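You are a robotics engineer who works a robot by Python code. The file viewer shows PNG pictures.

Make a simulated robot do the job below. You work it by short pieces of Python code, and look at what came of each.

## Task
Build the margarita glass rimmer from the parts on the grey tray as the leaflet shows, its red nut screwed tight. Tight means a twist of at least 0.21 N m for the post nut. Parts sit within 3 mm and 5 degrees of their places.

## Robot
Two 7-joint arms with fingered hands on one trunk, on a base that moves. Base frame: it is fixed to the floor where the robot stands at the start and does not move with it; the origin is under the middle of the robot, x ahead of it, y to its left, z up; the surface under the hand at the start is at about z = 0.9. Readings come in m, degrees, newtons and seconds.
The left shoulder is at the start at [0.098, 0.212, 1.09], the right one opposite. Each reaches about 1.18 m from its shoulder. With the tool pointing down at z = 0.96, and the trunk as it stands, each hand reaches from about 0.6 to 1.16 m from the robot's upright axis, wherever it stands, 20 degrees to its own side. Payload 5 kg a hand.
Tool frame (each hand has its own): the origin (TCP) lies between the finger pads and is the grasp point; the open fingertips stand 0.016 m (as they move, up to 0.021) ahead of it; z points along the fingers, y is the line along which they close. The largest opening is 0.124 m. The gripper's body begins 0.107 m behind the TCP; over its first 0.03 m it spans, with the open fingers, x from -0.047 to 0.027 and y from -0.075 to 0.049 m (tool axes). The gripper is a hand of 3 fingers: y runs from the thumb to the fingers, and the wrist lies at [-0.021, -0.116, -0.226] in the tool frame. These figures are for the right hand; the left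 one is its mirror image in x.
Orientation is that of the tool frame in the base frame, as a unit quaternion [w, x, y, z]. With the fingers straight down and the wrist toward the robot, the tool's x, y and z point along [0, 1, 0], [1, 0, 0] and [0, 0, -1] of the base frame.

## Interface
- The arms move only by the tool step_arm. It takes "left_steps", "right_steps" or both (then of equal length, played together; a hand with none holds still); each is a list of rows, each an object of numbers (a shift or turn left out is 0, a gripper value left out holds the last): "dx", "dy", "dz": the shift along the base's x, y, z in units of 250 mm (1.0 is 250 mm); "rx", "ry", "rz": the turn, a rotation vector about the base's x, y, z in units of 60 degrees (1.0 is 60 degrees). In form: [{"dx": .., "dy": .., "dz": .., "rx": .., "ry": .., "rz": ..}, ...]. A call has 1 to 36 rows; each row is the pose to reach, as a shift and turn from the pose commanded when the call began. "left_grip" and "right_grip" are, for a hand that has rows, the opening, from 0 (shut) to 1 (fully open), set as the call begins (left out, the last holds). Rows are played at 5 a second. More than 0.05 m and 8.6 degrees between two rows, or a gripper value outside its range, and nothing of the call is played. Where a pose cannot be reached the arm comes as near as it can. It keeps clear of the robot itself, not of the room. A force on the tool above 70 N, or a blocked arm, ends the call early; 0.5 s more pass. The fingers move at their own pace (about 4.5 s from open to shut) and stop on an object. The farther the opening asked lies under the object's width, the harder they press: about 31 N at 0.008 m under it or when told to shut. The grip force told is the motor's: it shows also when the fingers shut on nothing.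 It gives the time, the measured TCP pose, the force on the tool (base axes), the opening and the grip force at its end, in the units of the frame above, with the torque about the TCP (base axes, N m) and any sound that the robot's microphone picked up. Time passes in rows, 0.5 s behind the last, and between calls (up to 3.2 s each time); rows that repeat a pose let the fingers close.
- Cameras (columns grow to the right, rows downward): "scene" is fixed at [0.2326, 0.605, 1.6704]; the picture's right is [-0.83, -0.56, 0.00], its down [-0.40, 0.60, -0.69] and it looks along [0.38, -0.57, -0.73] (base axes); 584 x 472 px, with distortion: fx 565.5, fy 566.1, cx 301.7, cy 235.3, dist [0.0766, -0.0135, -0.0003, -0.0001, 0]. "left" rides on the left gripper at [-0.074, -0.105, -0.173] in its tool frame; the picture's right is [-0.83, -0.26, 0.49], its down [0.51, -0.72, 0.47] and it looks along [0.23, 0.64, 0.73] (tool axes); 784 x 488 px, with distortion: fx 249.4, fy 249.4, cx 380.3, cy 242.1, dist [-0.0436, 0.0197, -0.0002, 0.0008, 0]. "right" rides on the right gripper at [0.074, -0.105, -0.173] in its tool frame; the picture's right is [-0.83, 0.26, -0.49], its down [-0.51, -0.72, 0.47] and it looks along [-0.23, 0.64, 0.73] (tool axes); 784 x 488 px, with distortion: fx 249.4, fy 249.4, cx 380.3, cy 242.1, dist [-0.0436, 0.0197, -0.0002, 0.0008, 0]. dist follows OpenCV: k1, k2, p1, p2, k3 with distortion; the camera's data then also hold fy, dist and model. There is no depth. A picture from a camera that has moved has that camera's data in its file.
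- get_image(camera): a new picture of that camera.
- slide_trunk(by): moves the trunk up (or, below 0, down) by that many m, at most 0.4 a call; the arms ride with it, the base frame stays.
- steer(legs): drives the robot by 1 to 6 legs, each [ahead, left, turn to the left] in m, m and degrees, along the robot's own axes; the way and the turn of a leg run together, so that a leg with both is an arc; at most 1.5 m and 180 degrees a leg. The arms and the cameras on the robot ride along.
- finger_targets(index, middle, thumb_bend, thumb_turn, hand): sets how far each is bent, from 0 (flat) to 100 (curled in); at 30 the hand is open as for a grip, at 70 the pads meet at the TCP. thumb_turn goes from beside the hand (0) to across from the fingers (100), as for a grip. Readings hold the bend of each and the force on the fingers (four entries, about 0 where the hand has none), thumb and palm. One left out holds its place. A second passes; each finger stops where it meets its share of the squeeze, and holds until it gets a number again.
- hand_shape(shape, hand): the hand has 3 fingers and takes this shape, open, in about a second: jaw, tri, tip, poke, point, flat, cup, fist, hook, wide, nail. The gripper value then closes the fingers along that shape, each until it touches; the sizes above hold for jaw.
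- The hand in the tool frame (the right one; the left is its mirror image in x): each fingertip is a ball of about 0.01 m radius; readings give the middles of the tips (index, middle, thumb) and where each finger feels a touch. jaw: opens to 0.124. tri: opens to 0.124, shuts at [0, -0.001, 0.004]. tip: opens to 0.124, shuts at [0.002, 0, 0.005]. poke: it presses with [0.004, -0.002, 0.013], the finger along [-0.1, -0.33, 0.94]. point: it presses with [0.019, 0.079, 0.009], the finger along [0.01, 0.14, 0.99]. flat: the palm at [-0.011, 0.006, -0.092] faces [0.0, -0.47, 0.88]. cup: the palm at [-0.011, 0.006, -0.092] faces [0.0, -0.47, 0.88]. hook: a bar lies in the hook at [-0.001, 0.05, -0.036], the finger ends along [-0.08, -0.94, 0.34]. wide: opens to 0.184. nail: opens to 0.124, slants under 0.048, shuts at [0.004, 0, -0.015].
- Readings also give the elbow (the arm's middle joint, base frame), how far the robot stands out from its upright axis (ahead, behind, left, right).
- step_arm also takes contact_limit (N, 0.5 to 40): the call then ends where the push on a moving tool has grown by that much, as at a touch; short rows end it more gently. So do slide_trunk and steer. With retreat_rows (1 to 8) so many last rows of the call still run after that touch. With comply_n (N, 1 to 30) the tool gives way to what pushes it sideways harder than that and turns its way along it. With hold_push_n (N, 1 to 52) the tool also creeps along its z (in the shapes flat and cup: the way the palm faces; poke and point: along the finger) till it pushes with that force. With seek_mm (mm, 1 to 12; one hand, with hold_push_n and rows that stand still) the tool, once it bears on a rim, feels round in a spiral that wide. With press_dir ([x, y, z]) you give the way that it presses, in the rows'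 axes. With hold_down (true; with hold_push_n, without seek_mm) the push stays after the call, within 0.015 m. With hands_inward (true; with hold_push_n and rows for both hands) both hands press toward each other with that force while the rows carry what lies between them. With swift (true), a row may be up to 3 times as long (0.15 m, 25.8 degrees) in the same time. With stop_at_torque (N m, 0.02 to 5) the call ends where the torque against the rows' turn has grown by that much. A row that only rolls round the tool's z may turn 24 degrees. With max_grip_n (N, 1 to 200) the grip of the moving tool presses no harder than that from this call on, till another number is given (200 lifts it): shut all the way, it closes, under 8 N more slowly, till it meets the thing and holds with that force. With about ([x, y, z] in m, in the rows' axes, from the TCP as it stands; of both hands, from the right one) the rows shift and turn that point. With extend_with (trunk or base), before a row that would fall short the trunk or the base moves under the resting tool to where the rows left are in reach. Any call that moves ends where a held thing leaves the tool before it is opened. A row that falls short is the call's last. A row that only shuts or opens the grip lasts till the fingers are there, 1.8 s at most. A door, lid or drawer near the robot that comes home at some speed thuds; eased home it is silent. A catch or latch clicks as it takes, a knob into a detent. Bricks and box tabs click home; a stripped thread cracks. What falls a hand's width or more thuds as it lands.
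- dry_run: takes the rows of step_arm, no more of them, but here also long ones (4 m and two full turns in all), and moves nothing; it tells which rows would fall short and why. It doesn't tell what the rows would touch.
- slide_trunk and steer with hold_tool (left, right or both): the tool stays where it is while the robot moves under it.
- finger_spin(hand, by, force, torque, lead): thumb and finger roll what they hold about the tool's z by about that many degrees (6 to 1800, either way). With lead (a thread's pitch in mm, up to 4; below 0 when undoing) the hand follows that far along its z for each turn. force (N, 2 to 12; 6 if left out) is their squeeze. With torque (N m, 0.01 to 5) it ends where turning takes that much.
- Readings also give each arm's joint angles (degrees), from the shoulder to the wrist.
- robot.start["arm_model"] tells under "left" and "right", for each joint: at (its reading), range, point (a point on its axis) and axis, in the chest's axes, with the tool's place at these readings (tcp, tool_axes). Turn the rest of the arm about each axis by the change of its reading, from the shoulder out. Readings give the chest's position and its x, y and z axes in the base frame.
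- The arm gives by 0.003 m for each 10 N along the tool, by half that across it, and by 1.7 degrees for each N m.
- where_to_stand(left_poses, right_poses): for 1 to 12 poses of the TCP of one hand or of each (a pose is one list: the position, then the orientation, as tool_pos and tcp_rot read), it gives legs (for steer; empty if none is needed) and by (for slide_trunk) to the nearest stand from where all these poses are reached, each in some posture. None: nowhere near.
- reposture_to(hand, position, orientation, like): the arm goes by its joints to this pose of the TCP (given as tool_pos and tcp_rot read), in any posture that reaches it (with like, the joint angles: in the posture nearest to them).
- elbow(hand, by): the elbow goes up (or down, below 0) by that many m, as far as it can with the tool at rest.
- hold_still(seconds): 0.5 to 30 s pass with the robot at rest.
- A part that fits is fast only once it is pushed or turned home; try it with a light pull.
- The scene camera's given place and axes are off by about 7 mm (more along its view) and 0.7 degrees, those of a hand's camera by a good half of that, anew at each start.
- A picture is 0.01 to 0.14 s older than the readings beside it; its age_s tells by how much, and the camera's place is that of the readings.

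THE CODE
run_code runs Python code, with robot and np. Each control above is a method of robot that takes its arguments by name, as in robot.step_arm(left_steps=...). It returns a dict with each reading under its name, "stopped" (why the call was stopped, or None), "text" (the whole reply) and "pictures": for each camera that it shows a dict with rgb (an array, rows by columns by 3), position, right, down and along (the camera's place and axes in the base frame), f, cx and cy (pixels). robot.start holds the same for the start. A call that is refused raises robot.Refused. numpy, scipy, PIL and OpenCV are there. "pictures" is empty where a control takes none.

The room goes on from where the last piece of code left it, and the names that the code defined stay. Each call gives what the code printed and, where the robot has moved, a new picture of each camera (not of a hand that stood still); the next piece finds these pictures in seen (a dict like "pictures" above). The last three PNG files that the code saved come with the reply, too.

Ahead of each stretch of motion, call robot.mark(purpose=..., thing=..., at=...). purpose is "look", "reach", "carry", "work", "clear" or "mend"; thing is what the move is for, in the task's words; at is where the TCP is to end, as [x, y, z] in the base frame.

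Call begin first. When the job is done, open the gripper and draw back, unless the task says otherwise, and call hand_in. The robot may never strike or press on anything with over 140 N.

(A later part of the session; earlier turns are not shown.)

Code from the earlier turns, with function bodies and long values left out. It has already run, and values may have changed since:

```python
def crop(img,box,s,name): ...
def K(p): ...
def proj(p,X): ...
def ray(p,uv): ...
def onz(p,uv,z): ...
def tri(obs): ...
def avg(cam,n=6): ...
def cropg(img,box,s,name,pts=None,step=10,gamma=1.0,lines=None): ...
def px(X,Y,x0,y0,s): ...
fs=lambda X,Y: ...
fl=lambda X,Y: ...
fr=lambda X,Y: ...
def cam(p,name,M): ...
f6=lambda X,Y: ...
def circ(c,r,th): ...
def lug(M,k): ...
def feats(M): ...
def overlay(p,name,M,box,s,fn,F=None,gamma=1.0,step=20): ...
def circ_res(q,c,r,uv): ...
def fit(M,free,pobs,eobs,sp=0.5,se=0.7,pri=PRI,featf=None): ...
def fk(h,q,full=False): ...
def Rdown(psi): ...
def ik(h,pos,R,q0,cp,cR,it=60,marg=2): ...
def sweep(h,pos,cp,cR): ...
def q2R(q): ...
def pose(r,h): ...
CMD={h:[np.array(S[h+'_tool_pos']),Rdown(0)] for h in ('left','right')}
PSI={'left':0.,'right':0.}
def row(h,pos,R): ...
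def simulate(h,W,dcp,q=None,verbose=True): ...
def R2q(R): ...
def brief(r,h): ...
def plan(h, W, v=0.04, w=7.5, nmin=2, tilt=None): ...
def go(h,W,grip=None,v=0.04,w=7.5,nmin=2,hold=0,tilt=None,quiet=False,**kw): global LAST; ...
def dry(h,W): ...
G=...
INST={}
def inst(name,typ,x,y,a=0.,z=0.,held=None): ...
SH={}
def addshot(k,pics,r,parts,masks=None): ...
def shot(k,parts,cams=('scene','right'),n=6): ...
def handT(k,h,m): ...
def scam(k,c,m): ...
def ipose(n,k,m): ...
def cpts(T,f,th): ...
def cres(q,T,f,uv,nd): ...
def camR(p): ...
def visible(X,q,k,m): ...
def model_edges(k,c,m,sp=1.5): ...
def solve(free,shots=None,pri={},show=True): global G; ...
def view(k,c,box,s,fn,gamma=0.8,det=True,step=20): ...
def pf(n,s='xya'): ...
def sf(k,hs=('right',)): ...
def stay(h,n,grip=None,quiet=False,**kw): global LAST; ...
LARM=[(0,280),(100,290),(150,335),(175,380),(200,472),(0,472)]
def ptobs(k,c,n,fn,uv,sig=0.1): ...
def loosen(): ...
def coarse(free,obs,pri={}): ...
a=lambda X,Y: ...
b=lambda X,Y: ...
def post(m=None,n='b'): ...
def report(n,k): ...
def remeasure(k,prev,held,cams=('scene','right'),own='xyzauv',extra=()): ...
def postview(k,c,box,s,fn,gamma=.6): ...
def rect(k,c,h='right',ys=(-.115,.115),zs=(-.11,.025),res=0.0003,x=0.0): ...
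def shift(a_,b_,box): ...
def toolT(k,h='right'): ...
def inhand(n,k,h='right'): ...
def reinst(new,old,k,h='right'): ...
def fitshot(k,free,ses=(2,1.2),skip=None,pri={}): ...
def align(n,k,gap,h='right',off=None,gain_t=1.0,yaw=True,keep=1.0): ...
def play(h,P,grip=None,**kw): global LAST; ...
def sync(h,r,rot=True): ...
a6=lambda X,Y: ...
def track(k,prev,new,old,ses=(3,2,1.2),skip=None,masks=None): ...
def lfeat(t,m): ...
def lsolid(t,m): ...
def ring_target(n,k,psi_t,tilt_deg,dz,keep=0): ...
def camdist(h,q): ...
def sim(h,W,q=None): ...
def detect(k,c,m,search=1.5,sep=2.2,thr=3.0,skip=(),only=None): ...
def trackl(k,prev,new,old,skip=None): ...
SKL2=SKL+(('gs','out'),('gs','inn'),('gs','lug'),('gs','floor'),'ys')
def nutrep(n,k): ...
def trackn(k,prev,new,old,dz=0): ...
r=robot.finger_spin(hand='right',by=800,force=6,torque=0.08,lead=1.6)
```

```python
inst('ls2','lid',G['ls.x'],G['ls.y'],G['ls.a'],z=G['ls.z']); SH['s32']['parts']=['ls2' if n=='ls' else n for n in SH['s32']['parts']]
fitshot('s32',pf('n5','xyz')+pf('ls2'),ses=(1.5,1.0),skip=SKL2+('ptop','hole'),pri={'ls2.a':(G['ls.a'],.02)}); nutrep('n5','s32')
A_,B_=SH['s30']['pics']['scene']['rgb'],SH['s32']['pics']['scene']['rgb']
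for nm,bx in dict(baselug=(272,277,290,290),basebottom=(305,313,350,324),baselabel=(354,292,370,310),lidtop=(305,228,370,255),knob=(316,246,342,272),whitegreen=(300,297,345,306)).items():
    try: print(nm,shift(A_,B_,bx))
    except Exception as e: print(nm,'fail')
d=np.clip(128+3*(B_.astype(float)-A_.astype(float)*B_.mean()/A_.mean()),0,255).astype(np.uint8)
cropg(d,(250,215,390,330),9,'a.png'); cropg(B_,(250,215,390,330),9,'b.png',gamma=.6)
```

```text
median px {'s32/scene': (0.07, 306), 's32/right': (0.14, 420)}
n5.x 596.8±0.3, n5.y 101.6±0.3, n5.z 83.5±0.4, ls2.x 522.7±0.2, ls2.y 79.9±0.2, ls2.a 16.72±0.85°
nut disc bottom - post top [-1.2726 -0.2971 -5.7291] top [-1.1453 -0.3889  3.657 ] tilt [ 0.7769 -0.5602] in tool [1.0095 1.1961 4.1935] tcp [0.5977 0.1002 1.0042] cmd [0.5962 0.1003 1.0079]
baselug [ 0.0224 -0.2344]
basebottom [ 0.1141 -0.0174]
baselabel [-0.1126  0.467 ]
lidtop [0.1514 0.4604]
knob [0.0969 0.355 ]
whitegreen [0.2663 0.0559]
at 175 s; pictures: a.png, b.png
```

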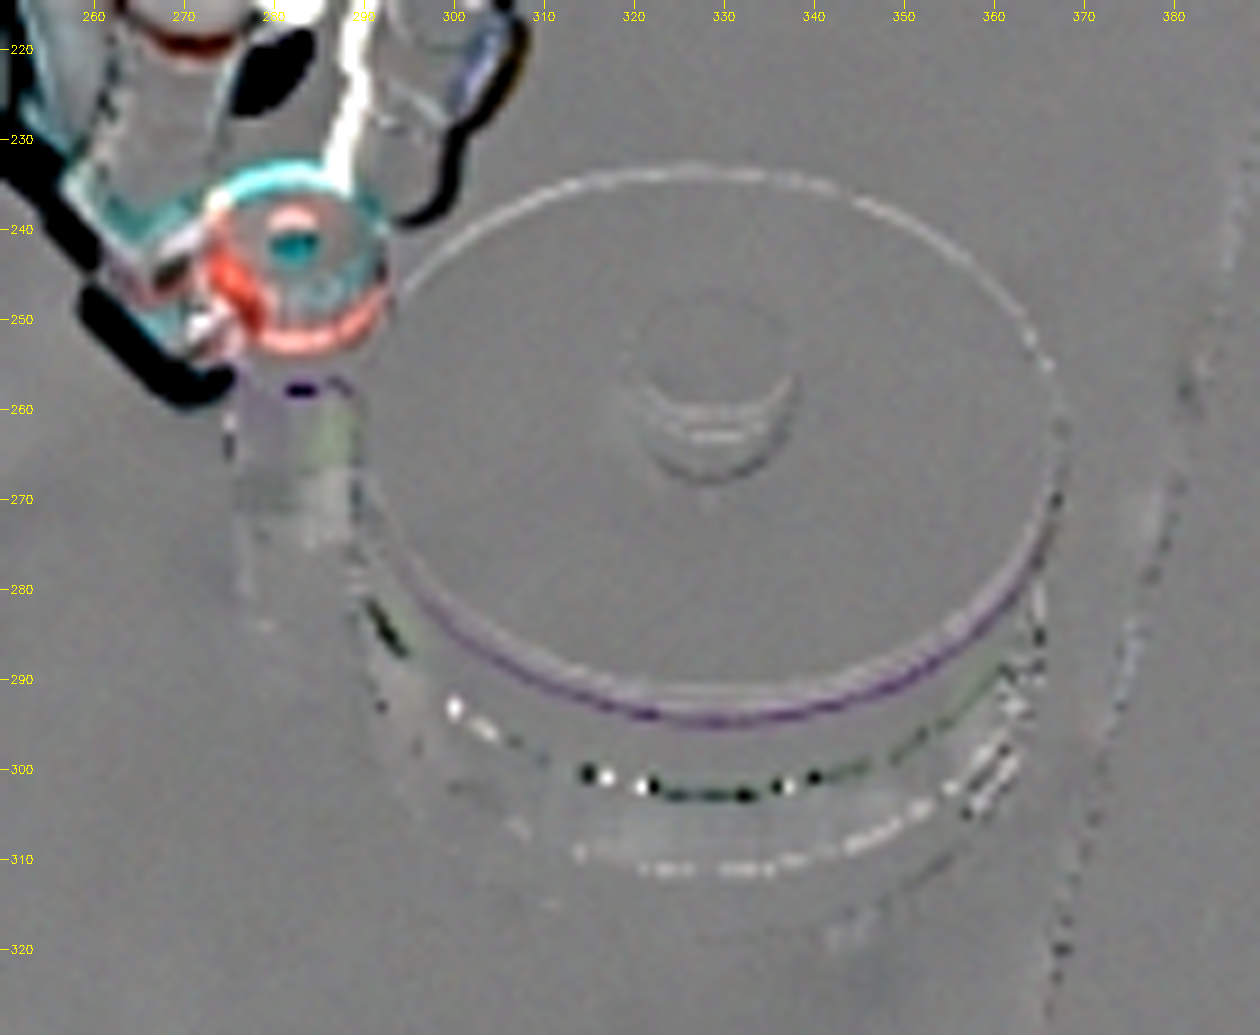

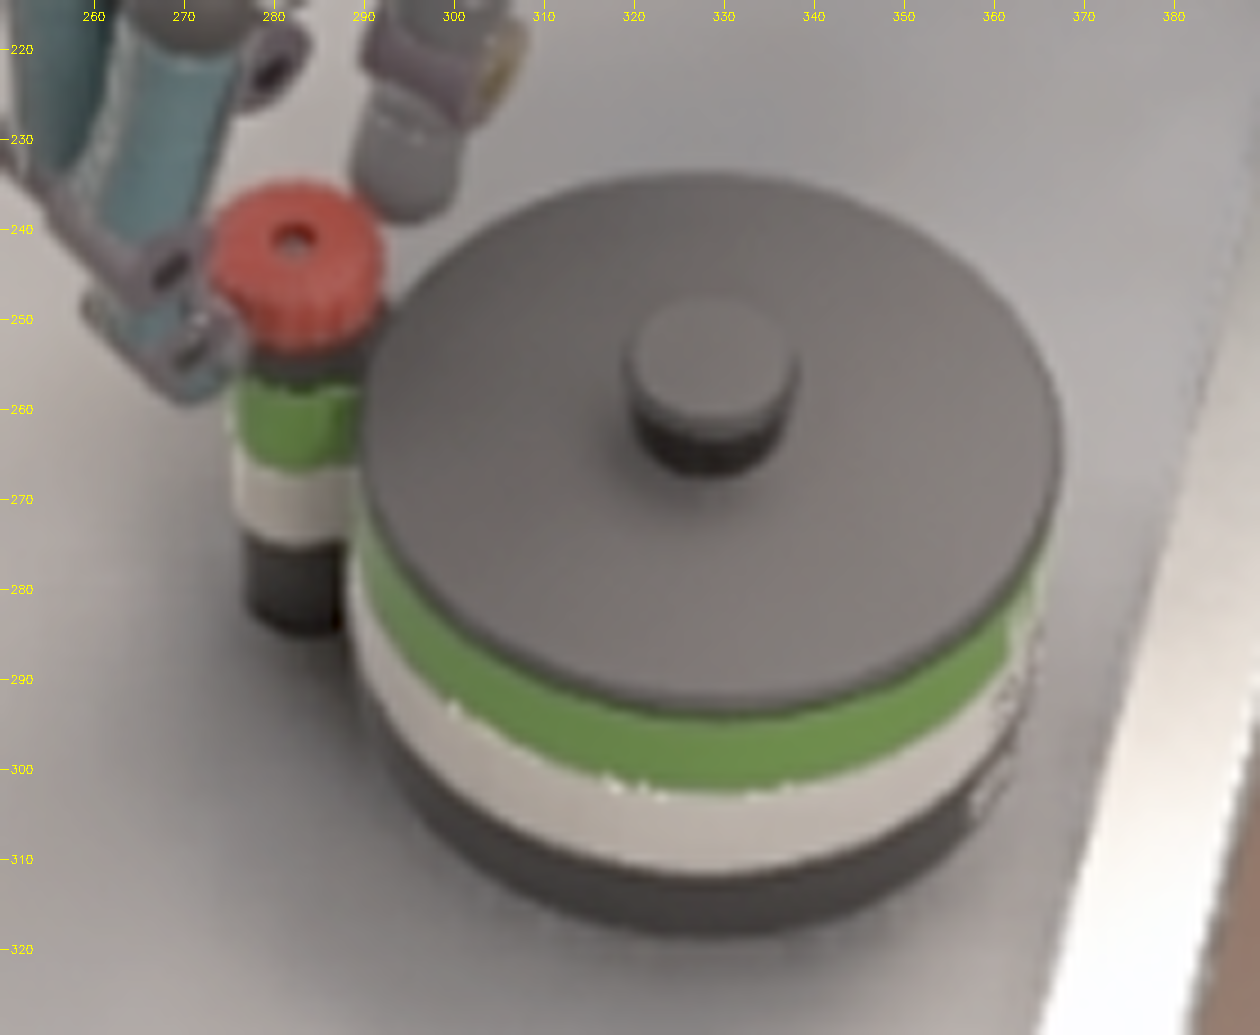

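```python
CMD['right']=[np.array([0.5972,0.0991,1.0027]),Rdown(80)]; PSI['right']=80.
NOFF=np.array([0.001,0.0015,0]); NC=CMD['right'][0]+Rdown(80)@NOFF
def atnut(a_,dz=0): return (NC-Rdown(a_)@NOFF+[0,0,dz],Rdown(a_),a_)
robot.mark(purpose='work',thing='red nut',at=CMD['right'][0].tolist())
r=play('right',[atnut(a_,0.0004) for a_ in (84,91,98,102)])
r=stay('right',8,grip=0.0,max_grip_n=16)
```

```text
4 rows
t 176.1 stopped None
  tool_pos [0.5975, 0.1012, 1.0049]
  tcp_rot [0.004, -0.105, 0.994, 0.001]
  wrist_force [0.5, 0.3, 0.5]
  ft_torque [-0.02, 0.02, -0.03]
  finger_gap 0.0367
  grasp_force 0.1
  bend [58.0, 93.0, 59.0, 100.0]
  finger forces [0.1, 0.0, 0.0, 0.0, 0.0, 0.0]
  fingertips [[0.001, 0.026, 0.0045], [-0.0122, -0.0037, -0.0564], [-0.0004, -0.0282, 0.0032]]
  joint angles [112.1, 29.0, -103.3, 102.7, 112.6, -46.3, -40.1]
  elbow [0.4848, -0.4124, 1.3243]
 * right joints allow a turn about the tool's z of [30.0, -150.0]
t 178.6 stopped None
  tool_pos [0.5973, 0.1014, 1.0044]
  tcp_rot [0.002, -0.104, 0.995, 0.001]
  wrist_force [0.0, -0.2, -0.1]
  ft_torque [0.02, -0.02, -0.07]
  finger_gap 0.0271
  grasp_force 16.2
  bend [61.0, 100.0, 62.0, 100.0]
  finger forces [14.0, 0.0, 0.1, 0.0, 13.9, 0.1]
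  fingertips [[0.0028, 0.0225, 0.0049], [-0.0119, -0.0037, -0.0702], [0.0009, -0.0214, 0.0031]]
  joint angles [112.1, 28.9, -103.4, 102.7, 112.5, -46.2, -39.8]
  elbow [0.4826, -0.4119, 1.3242]
 * left_mean force [0.06, 0.01, -0.22]
 * right_mean force [0.03, -0.01, 0.12]
 * right_touch [[0.0025, 0.0155, 0.0045], None, [0.0006, -0.0141, 0.0029]]
 * right joints allow a turn about the tool's z of [30.0, -150.0]
at 179 s; pictures: scene, right
```

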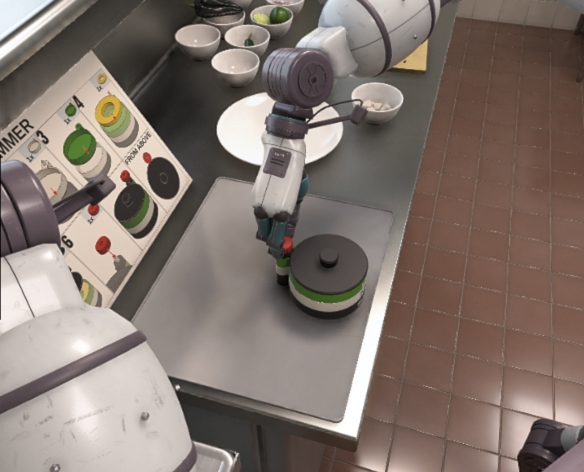

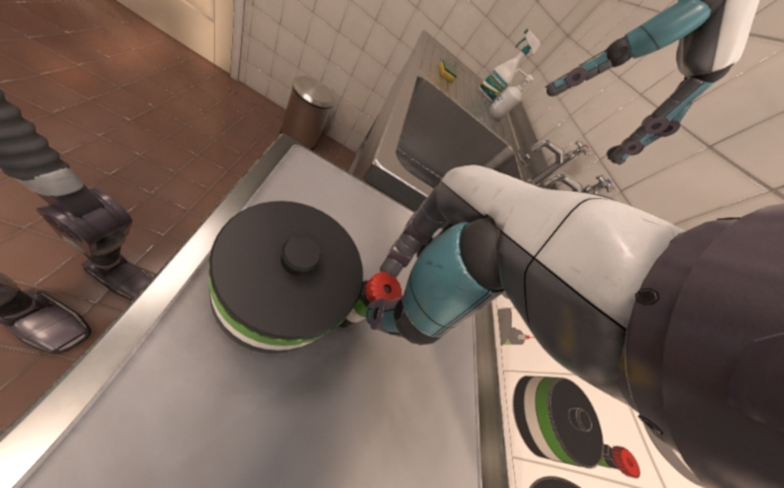

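```python
def ft(n=12):
    rs=[robot.get_image(camera='scene') for i in range(n)]
    if 'right_ft_torque' not in rs[0]: print('no ft in get_image',list(rs[0].keys())); return None
    T=np.array([x['right_ft_torque'] for x in rs]);F=np.array([x['right_wrist_force'] for x in rs]); print('T',T.mean(0),T.std(0),'F',F.mean(0)); return T.mean(0)
T0=ft()
pre={c:avg(c) for c in('scene','right')}
base=T0[2] if T0 is not None else -0.04
r=play('right',[atnut(a_,0.0003) for a_ in np.arange(100,79,-2.)],stop_at_torque=float(0.25-base))
ft()
B_=avg('scene')['rgb']
for nm,bx in dict(baselug=(272,277,290,290),baselabel=(354,292,370,310),knob=(316,246,342,272)).items():
    try: print(nm,shift(pre['scene']['rgb'],B_,bx))
    except Exception as e: print(nm,'fail')
```

```text
no ft in get_image ['stopped', 'text', 'taken', 'pictures']
11 rows
t 182.3 stopped None
  tool_pos [0.5968, 0.1001, 1.0044]
  tcp_rot [-0.002, 0.082, 0.997, 0.001]
  wrist_force [0.2, -0.5, 0.6]
  ft_torque [-0.02, 0.06, 0.26]
  finger_gap 0.0263
  grasp_force 16.3
  bend [62.0, 100.0, 62.0, 100.0]
  finger forces [15.3, 0.0, 0.0, 0.0, 15.4, 0.0]
  fingertips [[0.0022, 0.0215, 0.005], [-0.0119, -0.0028, -0.0709], [-0.001, -0.0222, 0.0031]]
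  joint angles [119.8, 29.3, -113.0, 109.6, 96.1, -33.2, -4.8]
  elbow [0.4768, -0.4167, 1.376]
 * right_touch [[0.0015, 0.0151, 0.006], None, [-0.0008, -0.0134, 0.0032]]
 * right joints allow a turn about the tool's z of [0.0, -170.0]
no ft in get_image ['stopped', 'text', 'taken', 'pictures']
baselug [-0.0214  0.0063]
baselabel [-0.0841 -0.0285]
knob [-0.4132  0.0018]
at 182 s; pictures: scene, right
```

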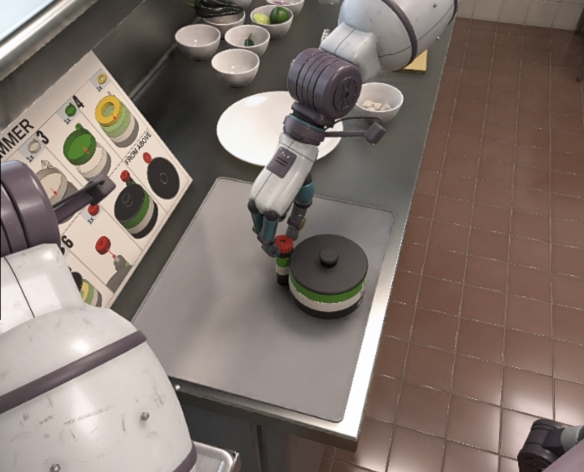

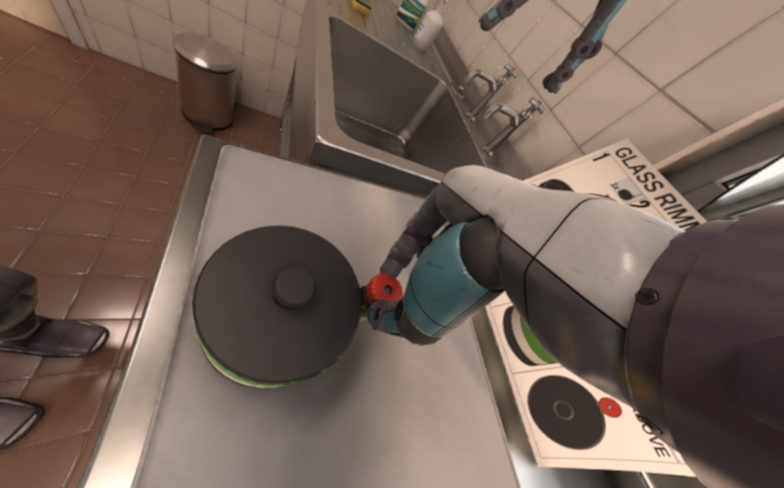

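```python
Ts=[]
for i in range(4):
    r=robot.hold_still(seconds=0.5); LAST=r; Ts.append(r['right_ft_torque']); print(r['right_ft_torque'],r.get('right_mean force'),r['right_finger forces'],[k for k in r if 'mean' in k or 'sound' in k])
print(np.mean(Ts,0))
print(robot.dry_run(right_steps=[row('right',*atnut(a_,0.0003)[:2]) for a_ in (78,76,74,72)])['text'])
```

```text
[-0.01, 0.01, 0.22] [0.84, -0.14, 1.16] [15.3, 0.0, 0.0, 0.0, 15.4, 0.0] ['left_mean force', 'right_mean force']
[-0.02, 0.02, 0.24] [1.17, -0.19, 0.77] [14.2, 0.0, 0.1, 0.1, 14.5, 0.0] ['left_mean force', 'right_mean force']
[-0.03, 0.01, 0.2] [1.74, -0.55, 0.72] [13.9, 0.1, 0.1, 0.2, 14.2, 0.0] ['left_mean force', 'right_mean force']
[0.03, 0.0, 0.21] [1.8, -0.72, 0.25] [13.8, 0.0, 0.1, 0.0, 14.0, 0.0] ['left_mean force', 'right_mean force']
[-0.0075  0.01    0.2175]
every row is in reach
right fingertips at the last pose, as now bent (base frame): [[0.601, 0.122, 0.999], [0.607, 0.093, 1.075], [0.589, 0.079, 1.001]]
at 184 s; pictures: scene
```

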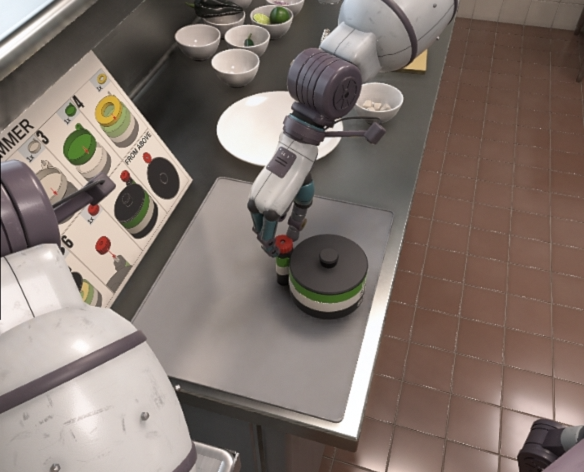

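```python
NC=NC+[0.0003,0,0]
r=play('right',[atnut(a_,0.0003) for a_ in np.arange(78.5,70.9,-1.5)],stop_at_torque=0.10)
print([l for l in r['text'].split('\n') if not l.startswith(('left','right'))])
Ts=[r['right_ft_torque']]
for i in range(2):
    r=robot.hold_still(seconds=0.5); LAST=r; Ts.append(r['right_ft_torque']); print(r['right_ft_torque'],r.get('right_mean force'),r['right_finger forces'])
print(np.mean(Ts,0))
B_=avg('scene')['rgb']
for nm,bx in dict(baselug=(272,277,290,290),baselabel=(354,292,370,310),knob=(316,246,342,272)).items():
    try: print(nm,shift(pre['scene']['rgb'],B_,bx))
    except Exception as e: print(nm,'fail')
```

```text
6 rows
t 185.8 stopped None
  tool_pos [0.597, 0.1001, 1.0045]
  tcp_rot [-0.002, 0.159, 0.987, 0.0]
  wrist_force [1.5, 0.1, 0.6]
  ft_torque [0.01, 0.0, 0.26]
  finger_gap 0.0257
  grasp_force 15.9
  bend [62.0, 100.0, 62.0, 100.0]
  finger forces [14.0, 0.1, 0.0, 0.0, 14.2, 0.0]
  fingertips [[0.0022, 0.0215, 0.005], [-0.0119, -0.0028, -0.0709], [0.0009, -0.0224, 0.0032]]
  joint angles [122.6, 28.6, -116.2, 112.2, 84.1, -31.2, 15.1]
  elbow [0.4775, -0.4125, 1.3978]
 * right_touch [[0.001, 0.0141, 0.0055], None, [0.0001, -0.0135, 0.003]]
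 * right joints allow a turn about the tool's z of [150.0, -180.0]
['t: 185.8', 'trunk travel left (down, up): [-0.501, 0.063]', 'robot x, y, heading: [0.0006, -0.0048, 0.0]', 'stands out: [0.793, 0.26, 0.699, 0.499]', 'chest position: [0.0304, 0.0012, 1.3204]', 'chest axes: [[0.943, 0.0, -0.3328], [0.0, 1.0, -0.0001], [0.3328, 0.0001, 0.943]]']
[-0.01, 0.04, 0.26] [0.47, -0.28, 0.08] [14.0, 0.0, 0.0, 0.0, 14.2, 0.1]
[0.0, 0.03, 0.27] [0.52, -0.32, -0.08] [14.0, 0.1, 0.1, 0.1, 14.2, 0.0]
[0.     0.0233 0.2633]
baselug [-0.018  0.092]
baselabel [-1.1076  0.7601]
knob [-0.4573  0.2719]
at 187 s; pictures: scene, right
```

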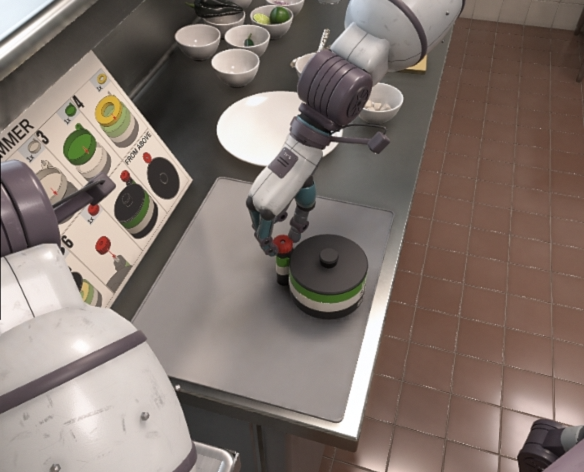

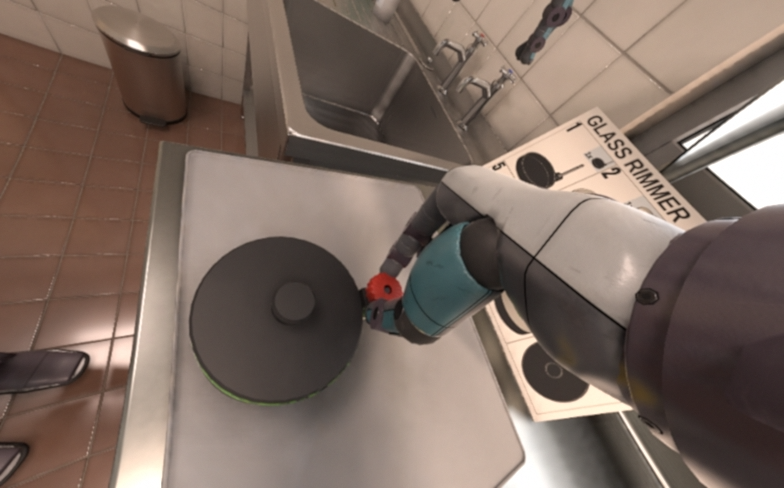

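```python
r=play('right',[atnut(a_,0.0002) for a_ in (69.5,68,66.5,65,65)],stop_at_torque=0.09)
print([l for l in r['text'].split('\n') if not l.startswith(('left','right'))])
B_=avg('scene')['rgb']
for nm,bx in dict(baselug=(272,277,290,290),baselabel=(354,292,370,310),knob=(316,246,342,272)).items():
    try: print(nm,shift(pre['scene']['rgb'],B_,bx))
    except Exception as e: print(nm,'fail')
```

```text
5 rows
t 187.8 stopped None
  tool_pos [0.5967, 0.1001, 1.0045]
  tcp_rot [-0.003, 0.213, 0.977, 0.001]
  wrist_force [0.0, -0.6, 0.0]
  ft_torque [0.01, 0.02, 0.32]
  finger_gap 0.0257
  grasp_force 16.1
  bend [62.0, 100.0, 62.0, 100.0]
  finger forces [14.4, 0.1, 0.0, 0.0, 14.6, 0.1]
  fingertips [[0.0022, 0.0215, 0.005], [-0.0119, -0.0028, -0.0709], [0.0009, -0.0224, 0.0032]]
  joint angles [122.4, 28.8, -115.9, 113.9, 75.0, -33.1, 28.6]
  elbow [0.4728, -0.4118, 1.3982]
 * right_touch [[0.0012, 0.0154, 0.0054], None, [0.0011, -0.0143, 0.0026]]
 * right joints allow a turn about the tool's z of [140.0, -190.0]
['t: 187.8', 'trunk travel left (down, up): [-0.501, 0.063]', 'robot x, y, heading: [0.0006, -0.0048, 0.0]', 'stands out: [0.793, 0.26, 0.699, 0.501]', 'chest position: [0.0305, 0.001, 1.3204]', 'chest axes: [[0.943, 0.0, -0.3329], [0.0, 1.0, 0.0], [0.3329, 0.0, 0.943]]']
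baselug [0.1004 0.1197]
baselabel [-0.9839  0.6894]
knob [-0.5315  0.2873]
at 188 s; pictures: scene, right
```

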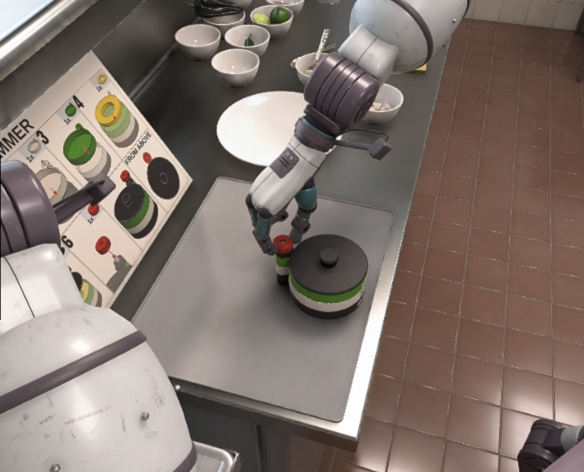

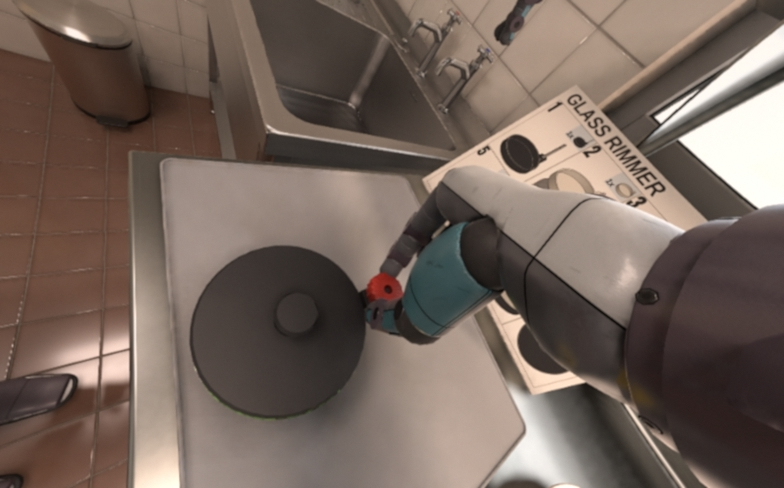

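```python
end=np.array([0.645,-0.05,1.11])
robot.mark(purpose='clear',thing='red nut',at=end.tolist())
r=stay('right',2,grip=0.052/0.124,quiet=True); print(r['right_finger_gap'],r['right_finger forces'],r['right_ft_torque'],r['stopped'])
if r['right_finger_gap']>0.04:
    p0=CMD['right'][0].copy()
    r=play('right',plan('right',[(p0+[0,0,0.035],65),(p0+[0.012,-0.04,0.085],65),(end,65)],v=0.03),grip=1.0)
    print([l for l in r['text'].split('\n') if not l.startswith(('left','right'))])
    for n_,o_,t_ in (('bf','b','base'),('wf','w3','tray'),('gf','gs','tray')):
        inst(n_,t_,G[o_+'.x']-.0005,G[o_+'.y']+.001,G[o_+'.a']-.012,z=G[o_+'.z']); INST[n_]['lev']=INST[o_]['lev']
    inst('lf','lid',G['ls2.x'],G['ls2.y']+.001,G['ls2.a'],z=G['ls2.z']); inst('nf','nut',G['n5.x'],G['n5.y'],z=0.083)
    shot('s33',['bf','wf','gf','lf','nf'],n=10)
    SH['s33']['masks']={'right':[[(383,232),(420,172),(460,160),(784,190),(784,488),(690,488),(505,300),(440,352),(400,388),(365,402),(342,395),(358,338),(390,305),(414,256)]],'scene':[LARM]}
    SKF=('foot','ptop','knob','hole','floor','inn',('bf','out'),('wf','out'),('gf','out'),('bf','lug'),('wf','lug'),('gf','lug'),('bf','lugbot'))
    INST['lf']['lev']=0
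    fitshot('s33',pf('bf')+pf('wf')+pf('gf')+pf('lf','xyzauv')+pf('nf','xyz'),ses=(2,1.2,1.0),skip=SKF,pri={k+'.a':(np.radians(16.3),.02) for k in('bf','wf','gf','lf')})
    cropg(SH['s33']['pics']['scene']['rgb'],(255,215,390,330),10,'b.png',gamma=.7)
    u=proj(scam('s33','right',G),[0.545,0.085,0.96])[0].astype(int); bx=(max(0,u[0]-100),max(0,u[1]-80),u[0]+100,u[1]+80)
    cropg(SH['s33']['pics']['right']['rgb'],bx,7,'a.png',gamma=.7); view('s33','right',bx,7,'c.png',gamma=.6)
```

```text
0.0518 [0.0, 0.1, 0.0, 0.0, 0.0, 0.0] [0.03, 0.0, 0.0] None
12 rows
t 192.4 stopped None
  tool_pos [0.6462, -0.0497, 1.1113]
  tcp_rot [-0.001, 0.217, 0.976, 0.001]
  wrist_force [0.5, -0.7, -0.8]
  ft_torque [-0.03, 0.02, 0.0]
  finger_gap 0.1139
  grasp_force 0.1
  bend [32.0, 93.0, 33.0, 97.0]
  finger forces [0.0, 0.0, 0.1, 0.0, 0.0, 0.1]
  fingertips [[-0.0004, 0.0673, 0.005], [-0.0131, -0.0037, -0.0572], [0.0001, -0.0723, 0.0018]]
  joint angles [129.6, 46.2, -112.0, 113.0, 101.8, -41.0, -2.8]
  elbow [0.3891, -0.5342, 1.4212]
 * right joints allow a turn about the tool's z of [190.0, -170.0]
['t: 192.4', 'trunk travel left (down, up): [-0.501, 0.063]', 'robot x, y, heading: [0.0006, -0.0048, 0.0]', 'stands out: [0.793, 0.26, 0.699, 0.622]', 'chest position: [0.0298, 0.0006, 1.3198]', 'chest axes: [[0.9419, 0.0001, -0.3359], [0.0, 1.0, 0.0003], [0.3359, -0.0003, 0.9419]]']
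median px {'s33/scene': (0.08, 393), 's33/right': (0.07, 504)}
bf.x 523.5±0.3, bf.y 79.4±0.3, bf.a 16.30±1.15°, wf.x 524.1±0.3, wf.y 79.6±0.3, wf.a 16.14±0.46°, gf.x 523.8±0.3, gf.y 79.7±0.3, gf.a 17.10±0.48°, lf.x 523.2±0.2, lf.y 80.1±0.2, lf.z 65.5±0.2, lf.a 16.93±0.55°, lf.u -0.39±0.20°, lf.v 0.13±0.24°, nf.x 597.9±0.2, nf.y 101.1±0.2, nf.z 82.8±0.3
at 195 s; pictures: scene, right, b.png, a.png, c.png
```

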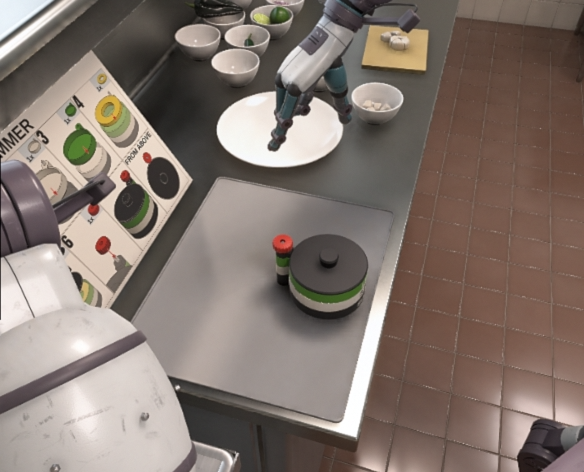

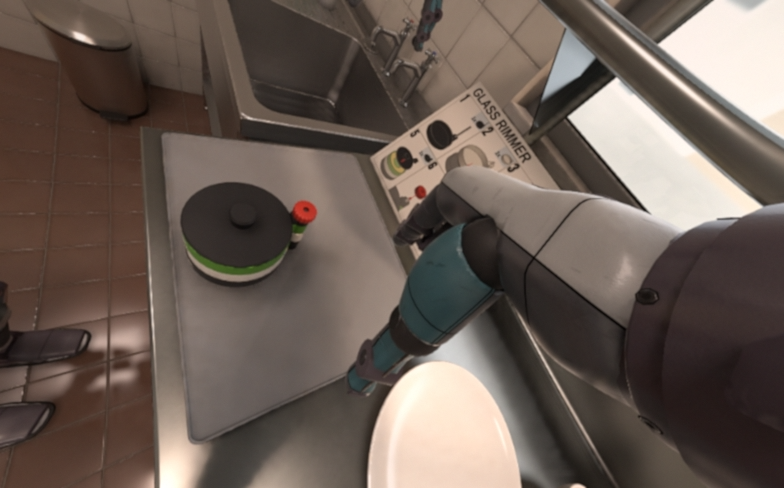

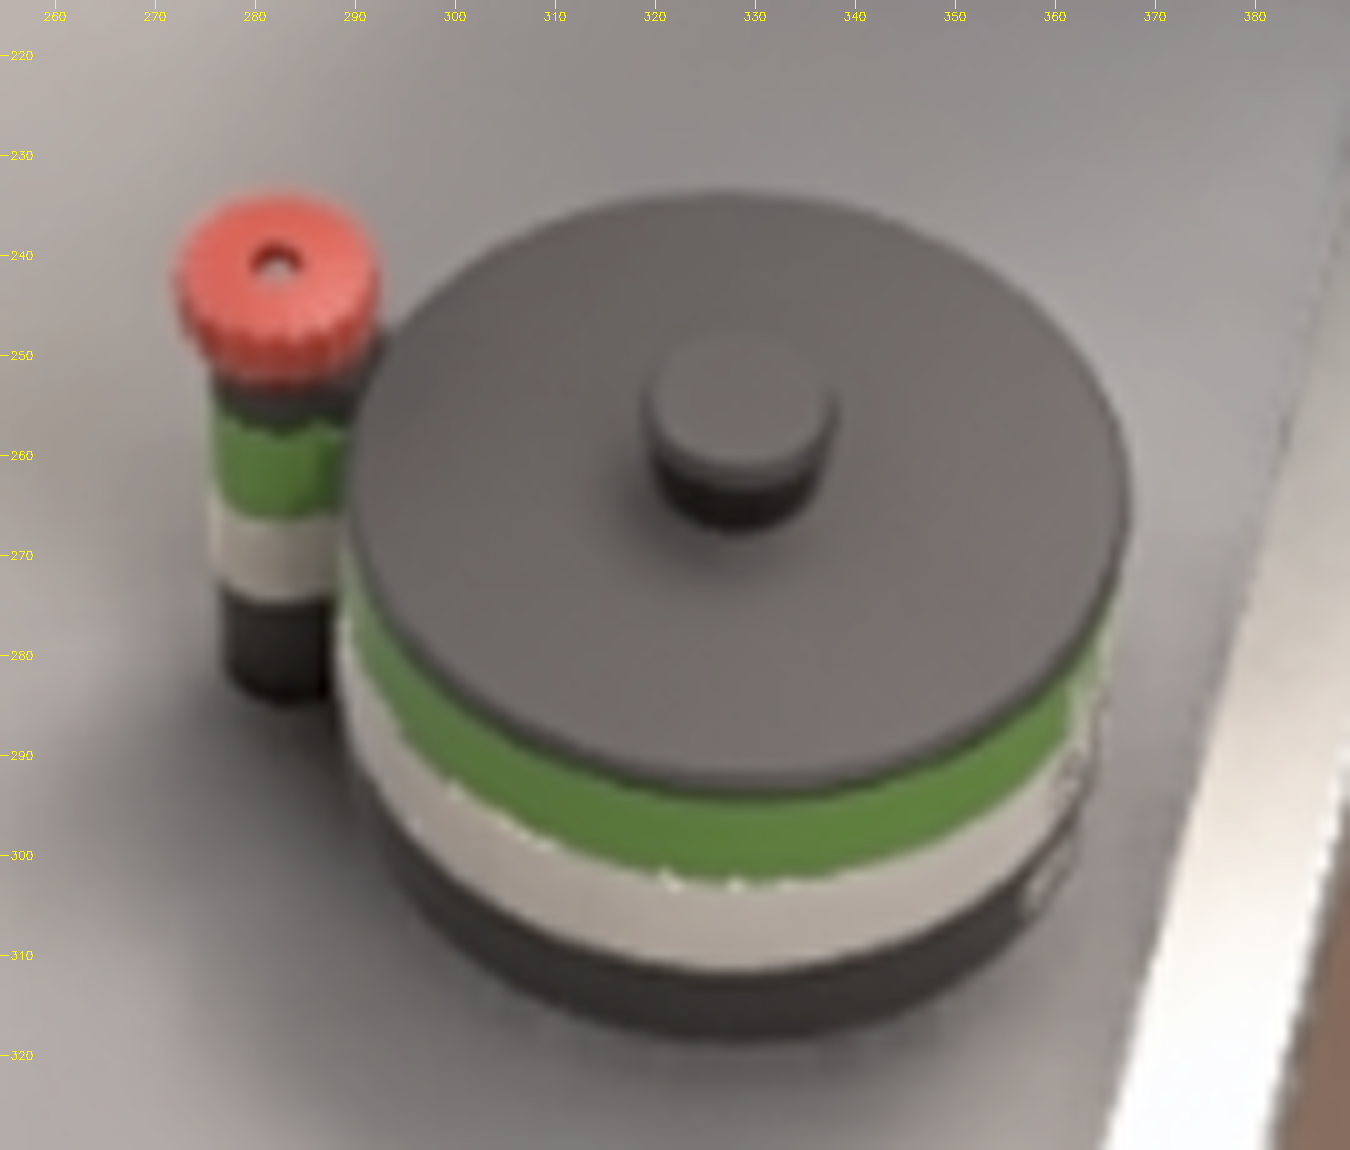

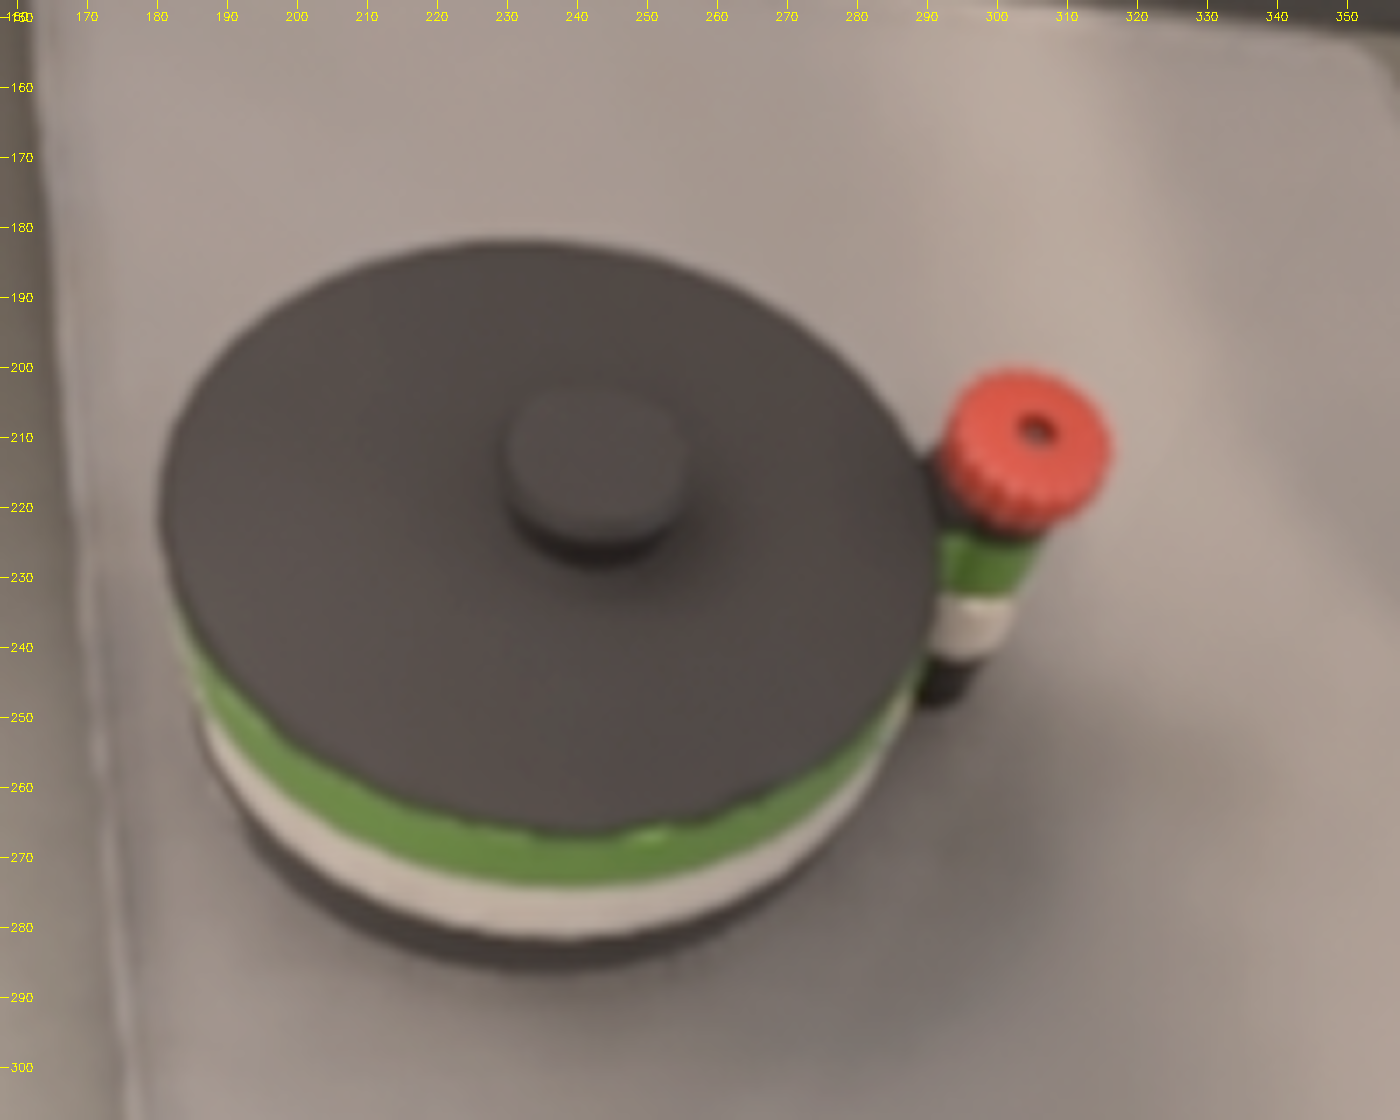

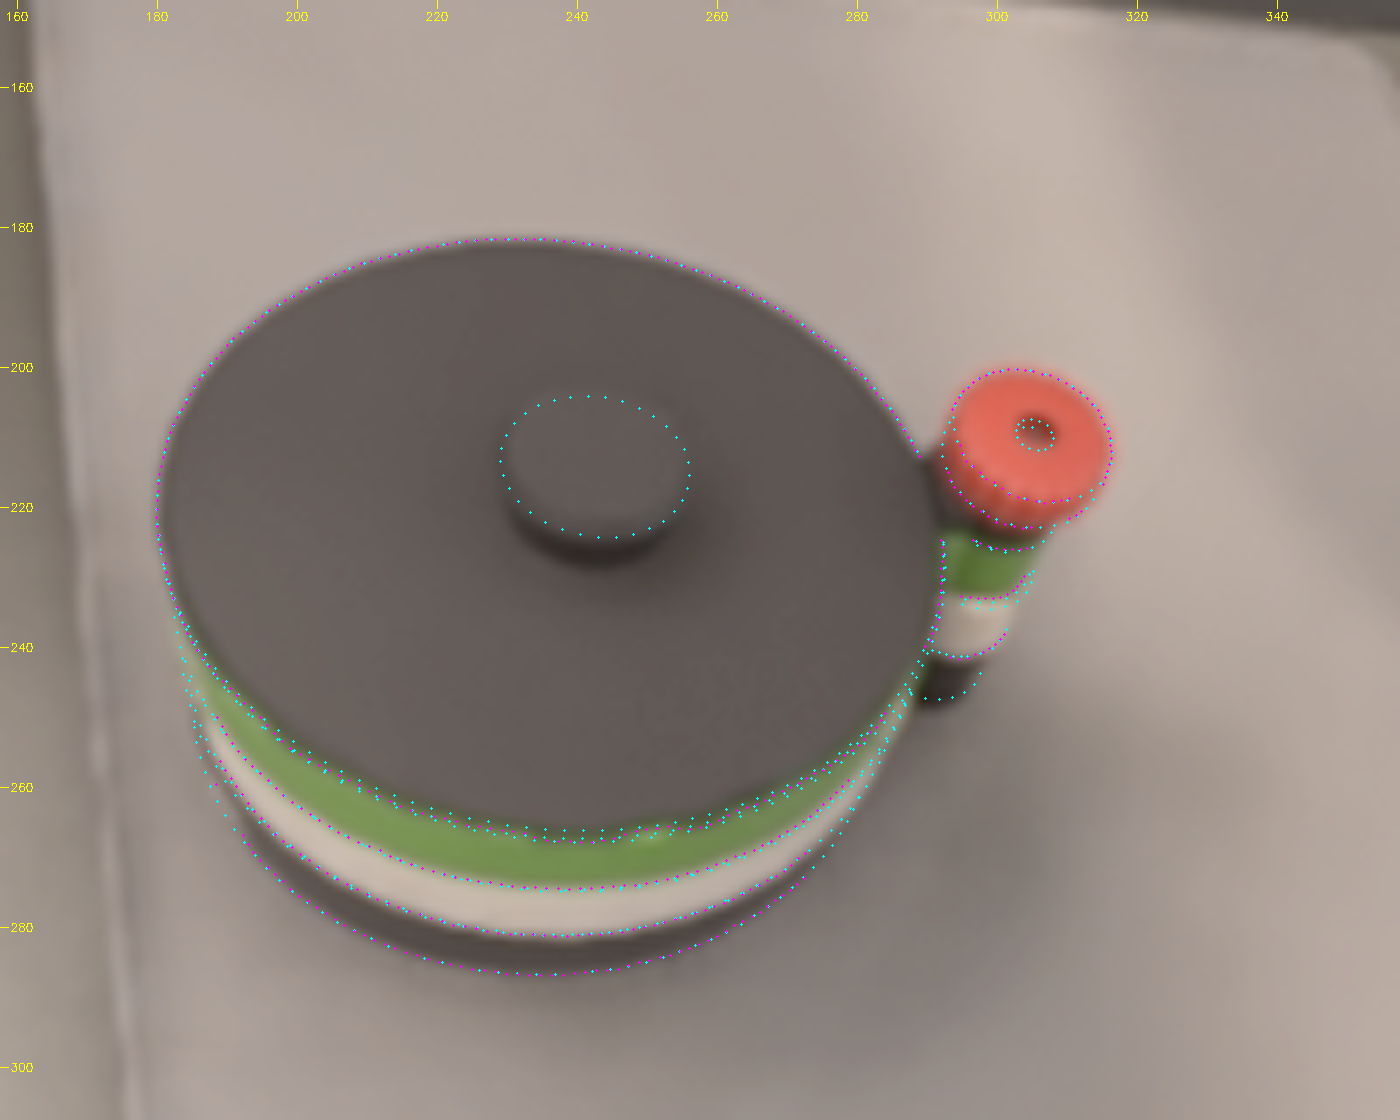

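Request:
hand_in()

```text
Handed in.
```

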